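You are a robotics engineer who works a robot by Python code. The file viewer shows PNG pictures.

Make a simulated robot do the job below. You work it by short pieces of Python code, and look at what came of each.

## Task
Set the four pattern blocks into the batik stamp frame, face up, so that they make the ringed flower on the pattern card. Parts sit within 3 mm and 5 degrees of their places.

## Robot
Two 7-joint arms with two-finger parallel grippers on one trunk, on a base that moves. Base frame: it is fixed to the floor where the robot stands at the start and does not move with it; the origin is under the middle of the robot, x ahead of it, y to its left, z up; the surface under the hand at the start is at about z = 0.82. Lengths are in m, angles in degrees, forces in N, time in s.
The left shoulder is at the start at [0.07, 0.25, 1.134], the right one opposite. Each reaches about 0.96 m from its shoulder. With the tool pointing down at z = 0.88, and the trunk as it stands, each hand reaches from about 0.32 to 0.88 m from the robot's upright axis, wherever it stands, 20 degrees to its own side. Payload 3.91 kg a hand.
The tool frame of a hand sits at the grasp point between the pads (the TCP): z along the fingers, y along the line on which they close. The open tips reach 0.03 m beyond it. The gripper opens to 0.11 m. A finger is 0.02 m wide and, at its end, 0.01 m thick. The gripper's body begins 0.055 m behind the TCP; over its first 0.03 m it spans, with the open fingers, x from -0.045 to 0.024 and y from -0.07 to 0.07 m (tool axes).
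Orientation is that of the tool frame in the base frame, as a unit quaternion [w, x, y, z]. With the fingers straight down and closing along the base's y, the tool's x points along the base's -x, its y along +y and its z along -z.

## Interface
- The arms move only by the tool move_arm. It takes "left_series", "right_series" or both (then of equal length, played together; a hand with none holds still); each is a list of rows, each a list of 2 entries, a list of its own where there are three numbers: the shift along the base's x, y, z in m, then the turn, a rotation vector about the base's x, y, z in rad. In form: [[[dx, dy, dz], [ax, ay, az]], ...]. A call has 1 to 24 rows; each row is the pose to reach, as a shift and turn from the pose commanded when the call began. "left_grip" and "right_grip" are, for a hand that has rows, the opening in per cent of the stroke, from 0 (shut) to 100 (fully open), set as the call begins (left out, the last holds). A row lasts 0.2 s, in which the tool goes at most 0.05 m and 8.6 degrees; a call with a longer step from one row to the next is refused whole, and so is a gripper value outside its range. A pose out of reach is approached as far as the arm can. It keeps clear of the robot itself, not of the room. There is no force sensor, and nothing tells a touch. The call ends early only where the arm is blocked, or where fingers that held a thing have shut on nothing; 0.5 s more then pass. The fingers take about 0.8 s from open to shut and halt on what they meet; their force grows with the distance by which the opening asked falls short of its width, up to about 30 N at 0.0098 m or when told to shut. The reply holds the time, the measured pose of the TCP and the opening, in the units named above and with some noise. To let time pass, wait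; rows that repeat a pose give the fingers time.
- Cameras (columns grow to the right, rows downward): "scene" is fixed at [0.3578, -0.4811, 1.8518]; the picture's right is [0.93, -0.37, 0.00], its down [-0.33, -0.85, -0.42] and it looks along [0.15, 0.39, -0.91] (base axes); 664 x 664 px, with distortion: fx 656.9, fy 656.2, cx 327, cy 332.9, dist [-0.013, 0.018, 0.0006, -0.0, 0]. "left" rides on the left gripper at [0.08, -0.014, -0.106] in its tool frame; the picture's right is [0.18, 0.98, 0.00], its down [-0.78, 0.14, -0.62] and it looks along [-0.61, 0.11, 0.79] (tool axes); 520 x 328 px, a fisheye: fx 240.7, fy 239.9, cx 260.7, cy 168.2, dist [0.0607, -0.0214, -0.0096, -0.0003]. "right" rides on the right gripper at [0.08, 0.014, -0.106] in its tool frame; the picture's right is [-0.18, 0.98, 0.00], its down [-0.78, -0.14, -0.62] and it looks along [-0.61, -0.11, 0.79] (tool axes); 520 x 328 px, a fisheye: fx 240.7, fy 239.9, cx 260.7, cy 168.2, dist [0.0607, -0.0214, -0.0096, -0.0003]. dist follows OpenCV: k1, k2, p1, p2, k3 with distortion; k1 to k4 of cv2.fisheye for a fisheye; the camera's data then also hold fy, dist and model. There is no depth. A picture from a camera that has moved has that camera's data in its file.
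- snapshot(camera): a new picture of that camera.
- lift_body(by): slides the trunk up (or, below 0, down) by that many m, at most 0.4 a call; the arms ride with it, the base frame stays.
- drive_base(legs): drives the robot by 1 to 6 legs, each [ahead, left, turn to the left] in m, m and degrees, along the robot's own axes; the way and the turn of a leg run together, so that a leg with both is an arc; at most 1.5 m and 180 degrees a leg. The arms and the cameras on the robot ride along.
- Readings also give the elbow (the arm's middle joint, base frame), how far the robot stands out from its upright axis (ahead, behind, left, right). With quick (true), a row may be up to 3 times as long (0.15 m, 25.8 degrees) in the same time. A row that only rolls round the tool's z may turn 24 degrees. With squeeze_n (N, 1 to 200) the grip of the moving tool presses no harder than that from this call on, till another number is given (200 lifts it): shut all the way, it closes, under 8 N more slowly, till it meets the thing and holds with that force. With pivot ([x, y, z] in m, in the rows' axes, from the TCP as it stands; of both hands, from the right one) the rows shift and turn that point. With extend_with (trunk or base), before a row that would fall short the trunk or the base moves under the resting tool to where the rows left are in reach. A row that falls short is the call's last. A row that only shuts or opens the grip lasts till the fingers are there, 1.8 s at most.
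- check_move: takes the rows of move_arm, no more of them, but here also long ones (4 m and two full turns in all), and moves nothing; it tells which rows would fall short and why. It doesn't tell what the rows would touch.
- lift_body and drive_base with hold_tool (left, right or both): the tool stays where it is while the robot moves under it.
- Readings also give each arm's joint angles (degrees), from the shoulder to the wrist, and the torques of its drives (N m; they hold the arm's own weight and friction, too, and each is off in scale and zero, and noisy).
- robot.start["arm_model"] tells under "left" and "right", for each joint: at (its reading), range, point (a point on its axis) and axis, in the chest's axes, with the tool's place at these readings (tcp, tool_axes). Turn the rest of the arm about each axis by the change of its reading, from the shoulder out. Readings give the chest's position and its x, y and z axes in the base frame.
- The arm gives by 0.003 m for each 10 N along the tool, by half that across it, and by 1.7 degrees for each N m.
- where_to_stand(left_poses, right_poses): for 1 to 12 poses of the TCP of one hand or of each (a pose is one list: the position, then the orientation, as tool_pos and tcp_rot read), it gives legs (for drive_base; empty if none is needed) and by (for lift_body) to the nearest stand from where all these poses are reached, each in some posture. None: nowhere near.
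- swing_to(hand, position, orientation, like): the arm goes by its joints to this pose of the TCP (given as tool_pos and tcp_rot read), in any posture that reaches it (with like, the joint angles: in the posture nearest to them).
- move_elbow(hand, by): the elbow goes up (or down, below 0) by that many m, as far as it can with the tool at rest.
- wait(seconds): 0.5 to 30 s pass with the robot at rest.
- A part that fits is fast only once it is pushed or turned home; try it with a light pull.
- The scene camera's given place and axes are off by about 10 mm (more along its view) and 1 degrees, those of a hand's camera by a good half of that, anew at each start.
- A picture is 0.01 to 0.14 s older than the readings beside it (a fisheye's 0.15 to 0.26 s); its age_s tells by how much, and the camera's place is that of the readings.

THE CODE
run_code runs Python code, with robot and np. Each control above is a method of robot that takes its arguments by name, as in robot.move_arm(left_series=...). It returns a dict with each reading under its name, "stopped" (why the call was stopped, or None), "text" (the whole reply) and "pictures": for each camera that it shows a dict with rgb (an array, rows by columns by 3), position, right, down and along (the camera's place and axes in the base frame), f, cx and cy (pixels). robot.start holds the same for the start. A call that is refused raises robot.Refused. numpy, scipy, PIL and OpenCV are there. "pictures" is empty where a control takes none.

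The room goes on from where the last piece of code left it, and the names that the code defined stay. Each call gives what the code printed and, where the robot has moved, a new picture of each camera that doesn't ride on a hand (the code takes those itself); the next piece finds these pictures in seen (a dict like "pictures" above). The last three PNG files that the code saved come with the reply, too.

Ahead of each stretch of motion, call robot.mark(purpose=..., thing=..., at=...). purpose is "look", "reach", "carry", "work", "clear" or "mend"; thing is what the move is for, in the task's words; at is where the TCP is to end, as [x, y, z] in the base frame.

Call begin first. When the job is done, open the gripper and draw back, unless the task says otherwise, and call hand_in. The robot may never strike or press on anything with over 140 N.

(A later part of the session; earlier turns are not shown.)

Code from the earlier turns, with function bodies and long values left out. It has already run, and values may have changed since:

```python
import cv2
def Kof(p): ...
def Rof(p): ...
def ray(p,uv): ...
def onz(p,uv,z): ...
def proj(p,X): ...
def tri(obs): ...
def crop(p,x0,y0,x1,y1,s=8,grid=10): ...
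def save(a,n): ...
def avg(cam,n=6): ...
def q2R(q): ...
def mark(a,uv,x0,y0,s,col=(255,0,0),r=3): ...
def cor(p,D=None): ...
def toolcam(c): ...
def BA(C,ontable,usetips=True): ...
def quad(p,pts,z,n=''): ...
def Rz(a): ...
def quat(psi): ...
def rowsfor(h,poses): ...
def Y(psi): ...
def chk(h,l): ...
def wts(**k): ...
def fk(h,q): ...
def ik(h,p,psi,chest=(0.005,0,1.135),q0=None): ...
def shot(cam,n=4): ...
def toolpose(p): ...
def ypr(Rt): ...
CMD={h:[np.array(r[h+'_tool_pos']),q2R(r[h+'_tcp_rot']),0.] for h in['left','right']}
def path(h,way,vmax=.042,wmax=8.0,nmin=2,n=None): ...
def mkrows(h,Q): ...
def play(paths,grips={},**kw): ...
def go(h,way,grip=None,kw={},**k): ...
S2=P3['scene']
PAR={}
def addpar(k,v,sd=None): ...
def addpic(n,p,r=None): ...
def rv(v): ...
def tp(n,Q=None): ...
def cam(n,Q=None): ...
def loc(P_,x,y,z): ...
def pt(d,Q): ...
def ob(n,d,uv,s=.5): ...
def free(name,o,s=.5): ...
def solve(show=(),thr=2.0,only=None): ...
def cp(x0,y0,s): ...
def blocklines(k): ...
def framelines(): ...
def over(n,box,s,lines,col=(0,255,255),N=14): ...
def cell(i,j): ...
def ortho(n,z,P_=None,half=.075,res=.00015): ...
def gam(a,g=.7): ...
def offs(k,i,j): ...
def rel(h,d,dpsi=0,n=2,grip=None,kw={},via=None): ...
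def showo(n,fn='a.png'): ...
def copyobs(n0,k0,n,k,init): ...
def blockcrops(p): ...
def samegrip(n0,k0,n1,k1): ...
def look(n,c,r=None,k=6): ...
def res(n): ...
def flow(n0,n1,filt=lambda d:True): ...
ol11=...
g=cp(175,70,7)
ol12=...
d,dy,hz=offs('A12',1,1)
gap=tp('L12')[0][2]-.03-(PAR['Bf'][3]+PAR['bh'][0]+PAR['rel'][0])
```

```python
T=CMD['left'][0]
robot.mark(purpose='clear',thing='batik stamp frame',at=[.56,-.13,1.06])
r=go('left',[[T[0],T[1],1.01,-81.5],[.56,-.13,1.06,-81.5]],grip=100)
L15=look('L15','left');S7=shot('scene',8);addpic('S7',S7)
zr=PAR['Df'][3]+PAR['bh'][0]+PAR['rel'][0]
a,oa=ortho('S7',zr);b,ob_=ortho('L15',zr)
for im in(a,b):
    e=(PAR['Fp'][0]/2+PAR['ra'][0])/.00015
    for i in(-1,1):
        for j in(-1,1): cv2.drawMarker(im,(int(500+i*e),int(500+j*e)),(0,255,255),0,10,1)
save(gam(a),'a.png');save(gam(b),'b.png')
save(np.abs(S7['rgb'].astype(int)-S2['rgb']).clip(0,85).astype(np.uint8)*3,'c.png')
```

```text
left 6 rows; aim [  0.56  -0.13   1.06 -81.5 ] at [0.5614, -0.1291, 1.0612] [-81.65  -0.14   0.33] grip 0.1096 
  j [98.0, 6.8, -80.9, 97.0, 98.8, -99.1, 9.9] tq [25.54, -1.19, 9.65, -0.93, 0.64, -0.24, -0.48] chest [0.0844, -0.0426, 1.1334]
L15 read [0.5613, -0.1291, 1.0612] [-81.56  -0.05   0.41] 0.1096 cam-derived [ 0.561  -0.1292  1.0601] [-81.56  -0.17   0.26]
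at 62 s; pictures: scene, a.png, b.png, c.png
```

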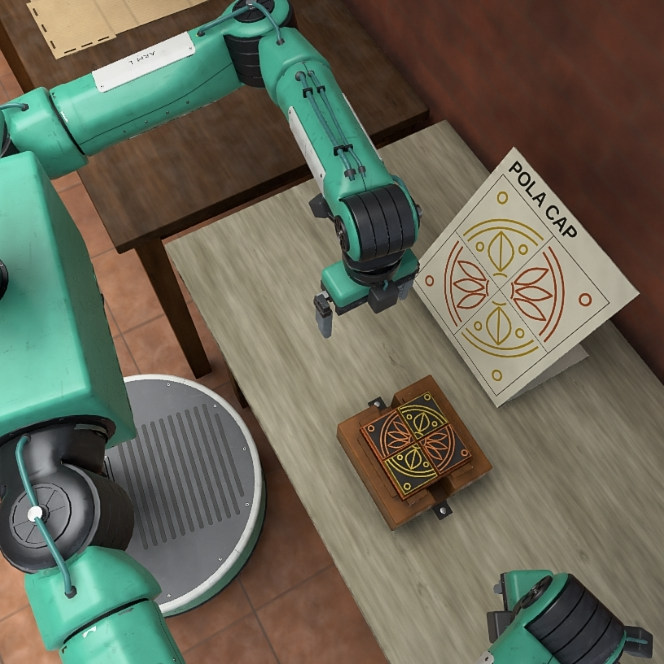

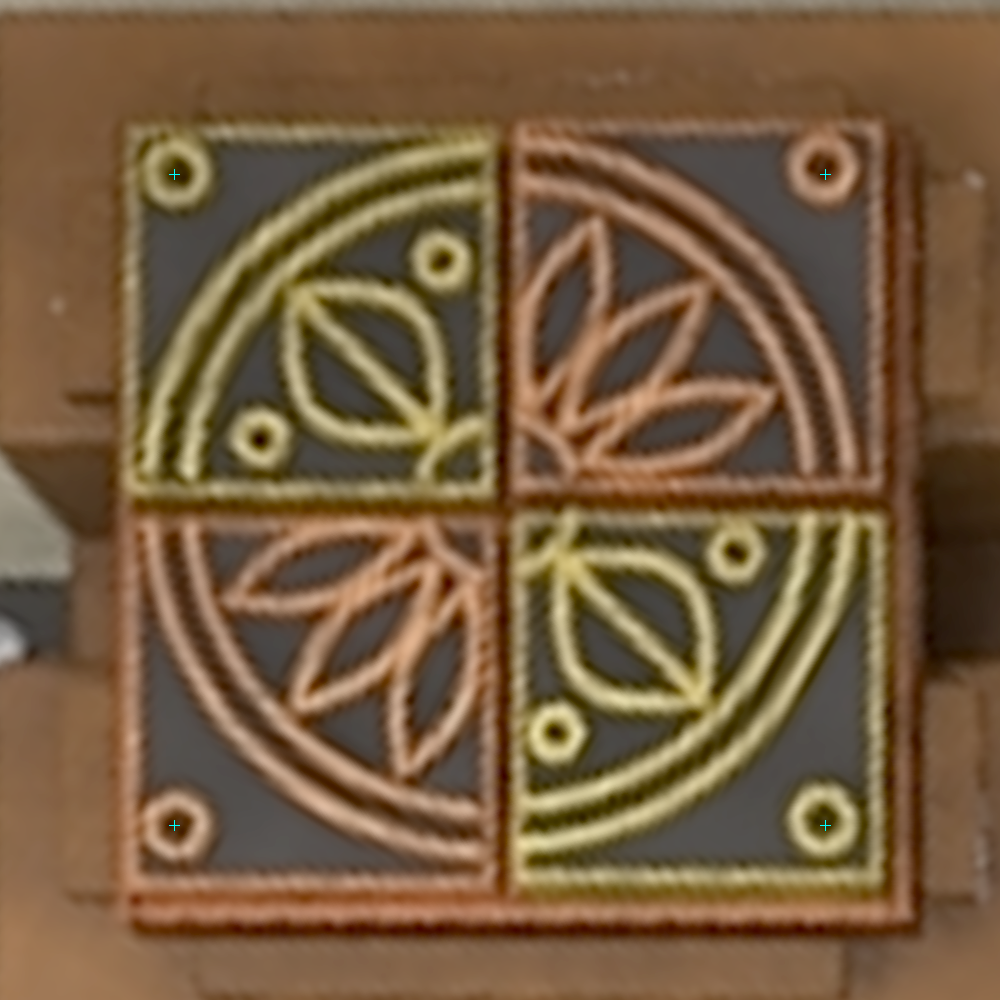

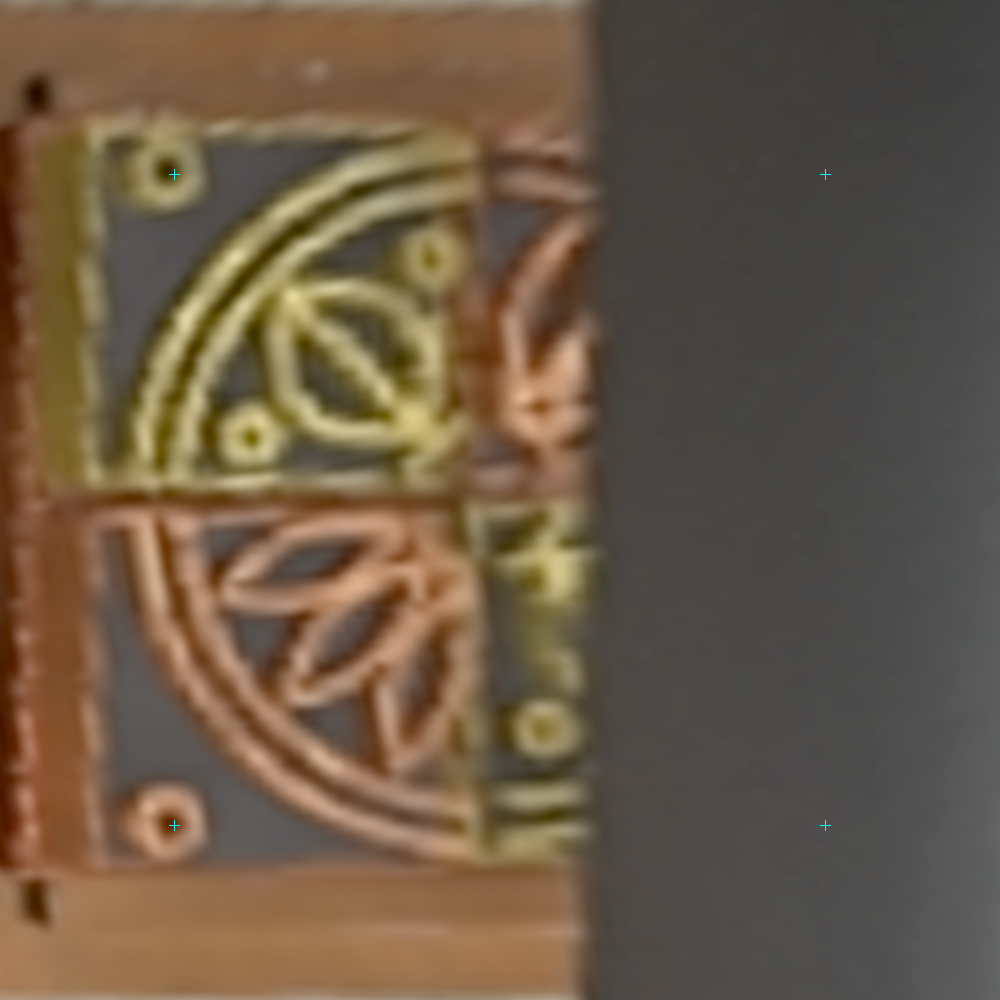

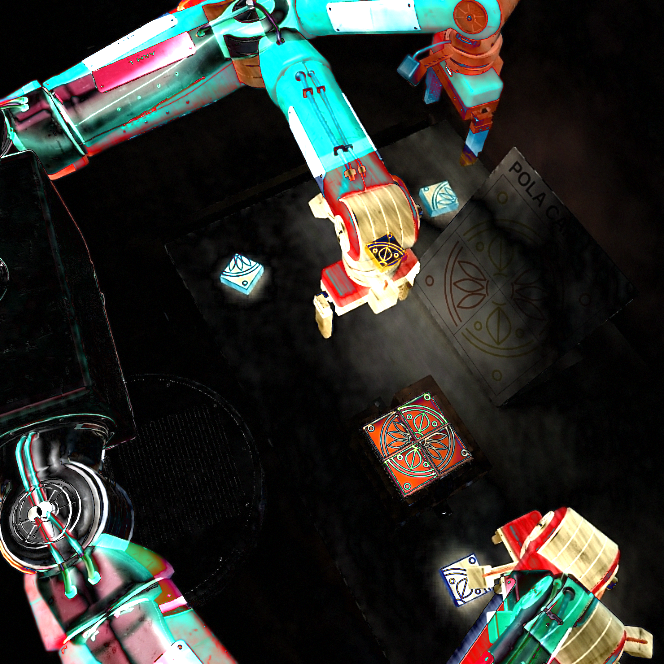

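Request:
hand_in()

```text
Handed in.
```

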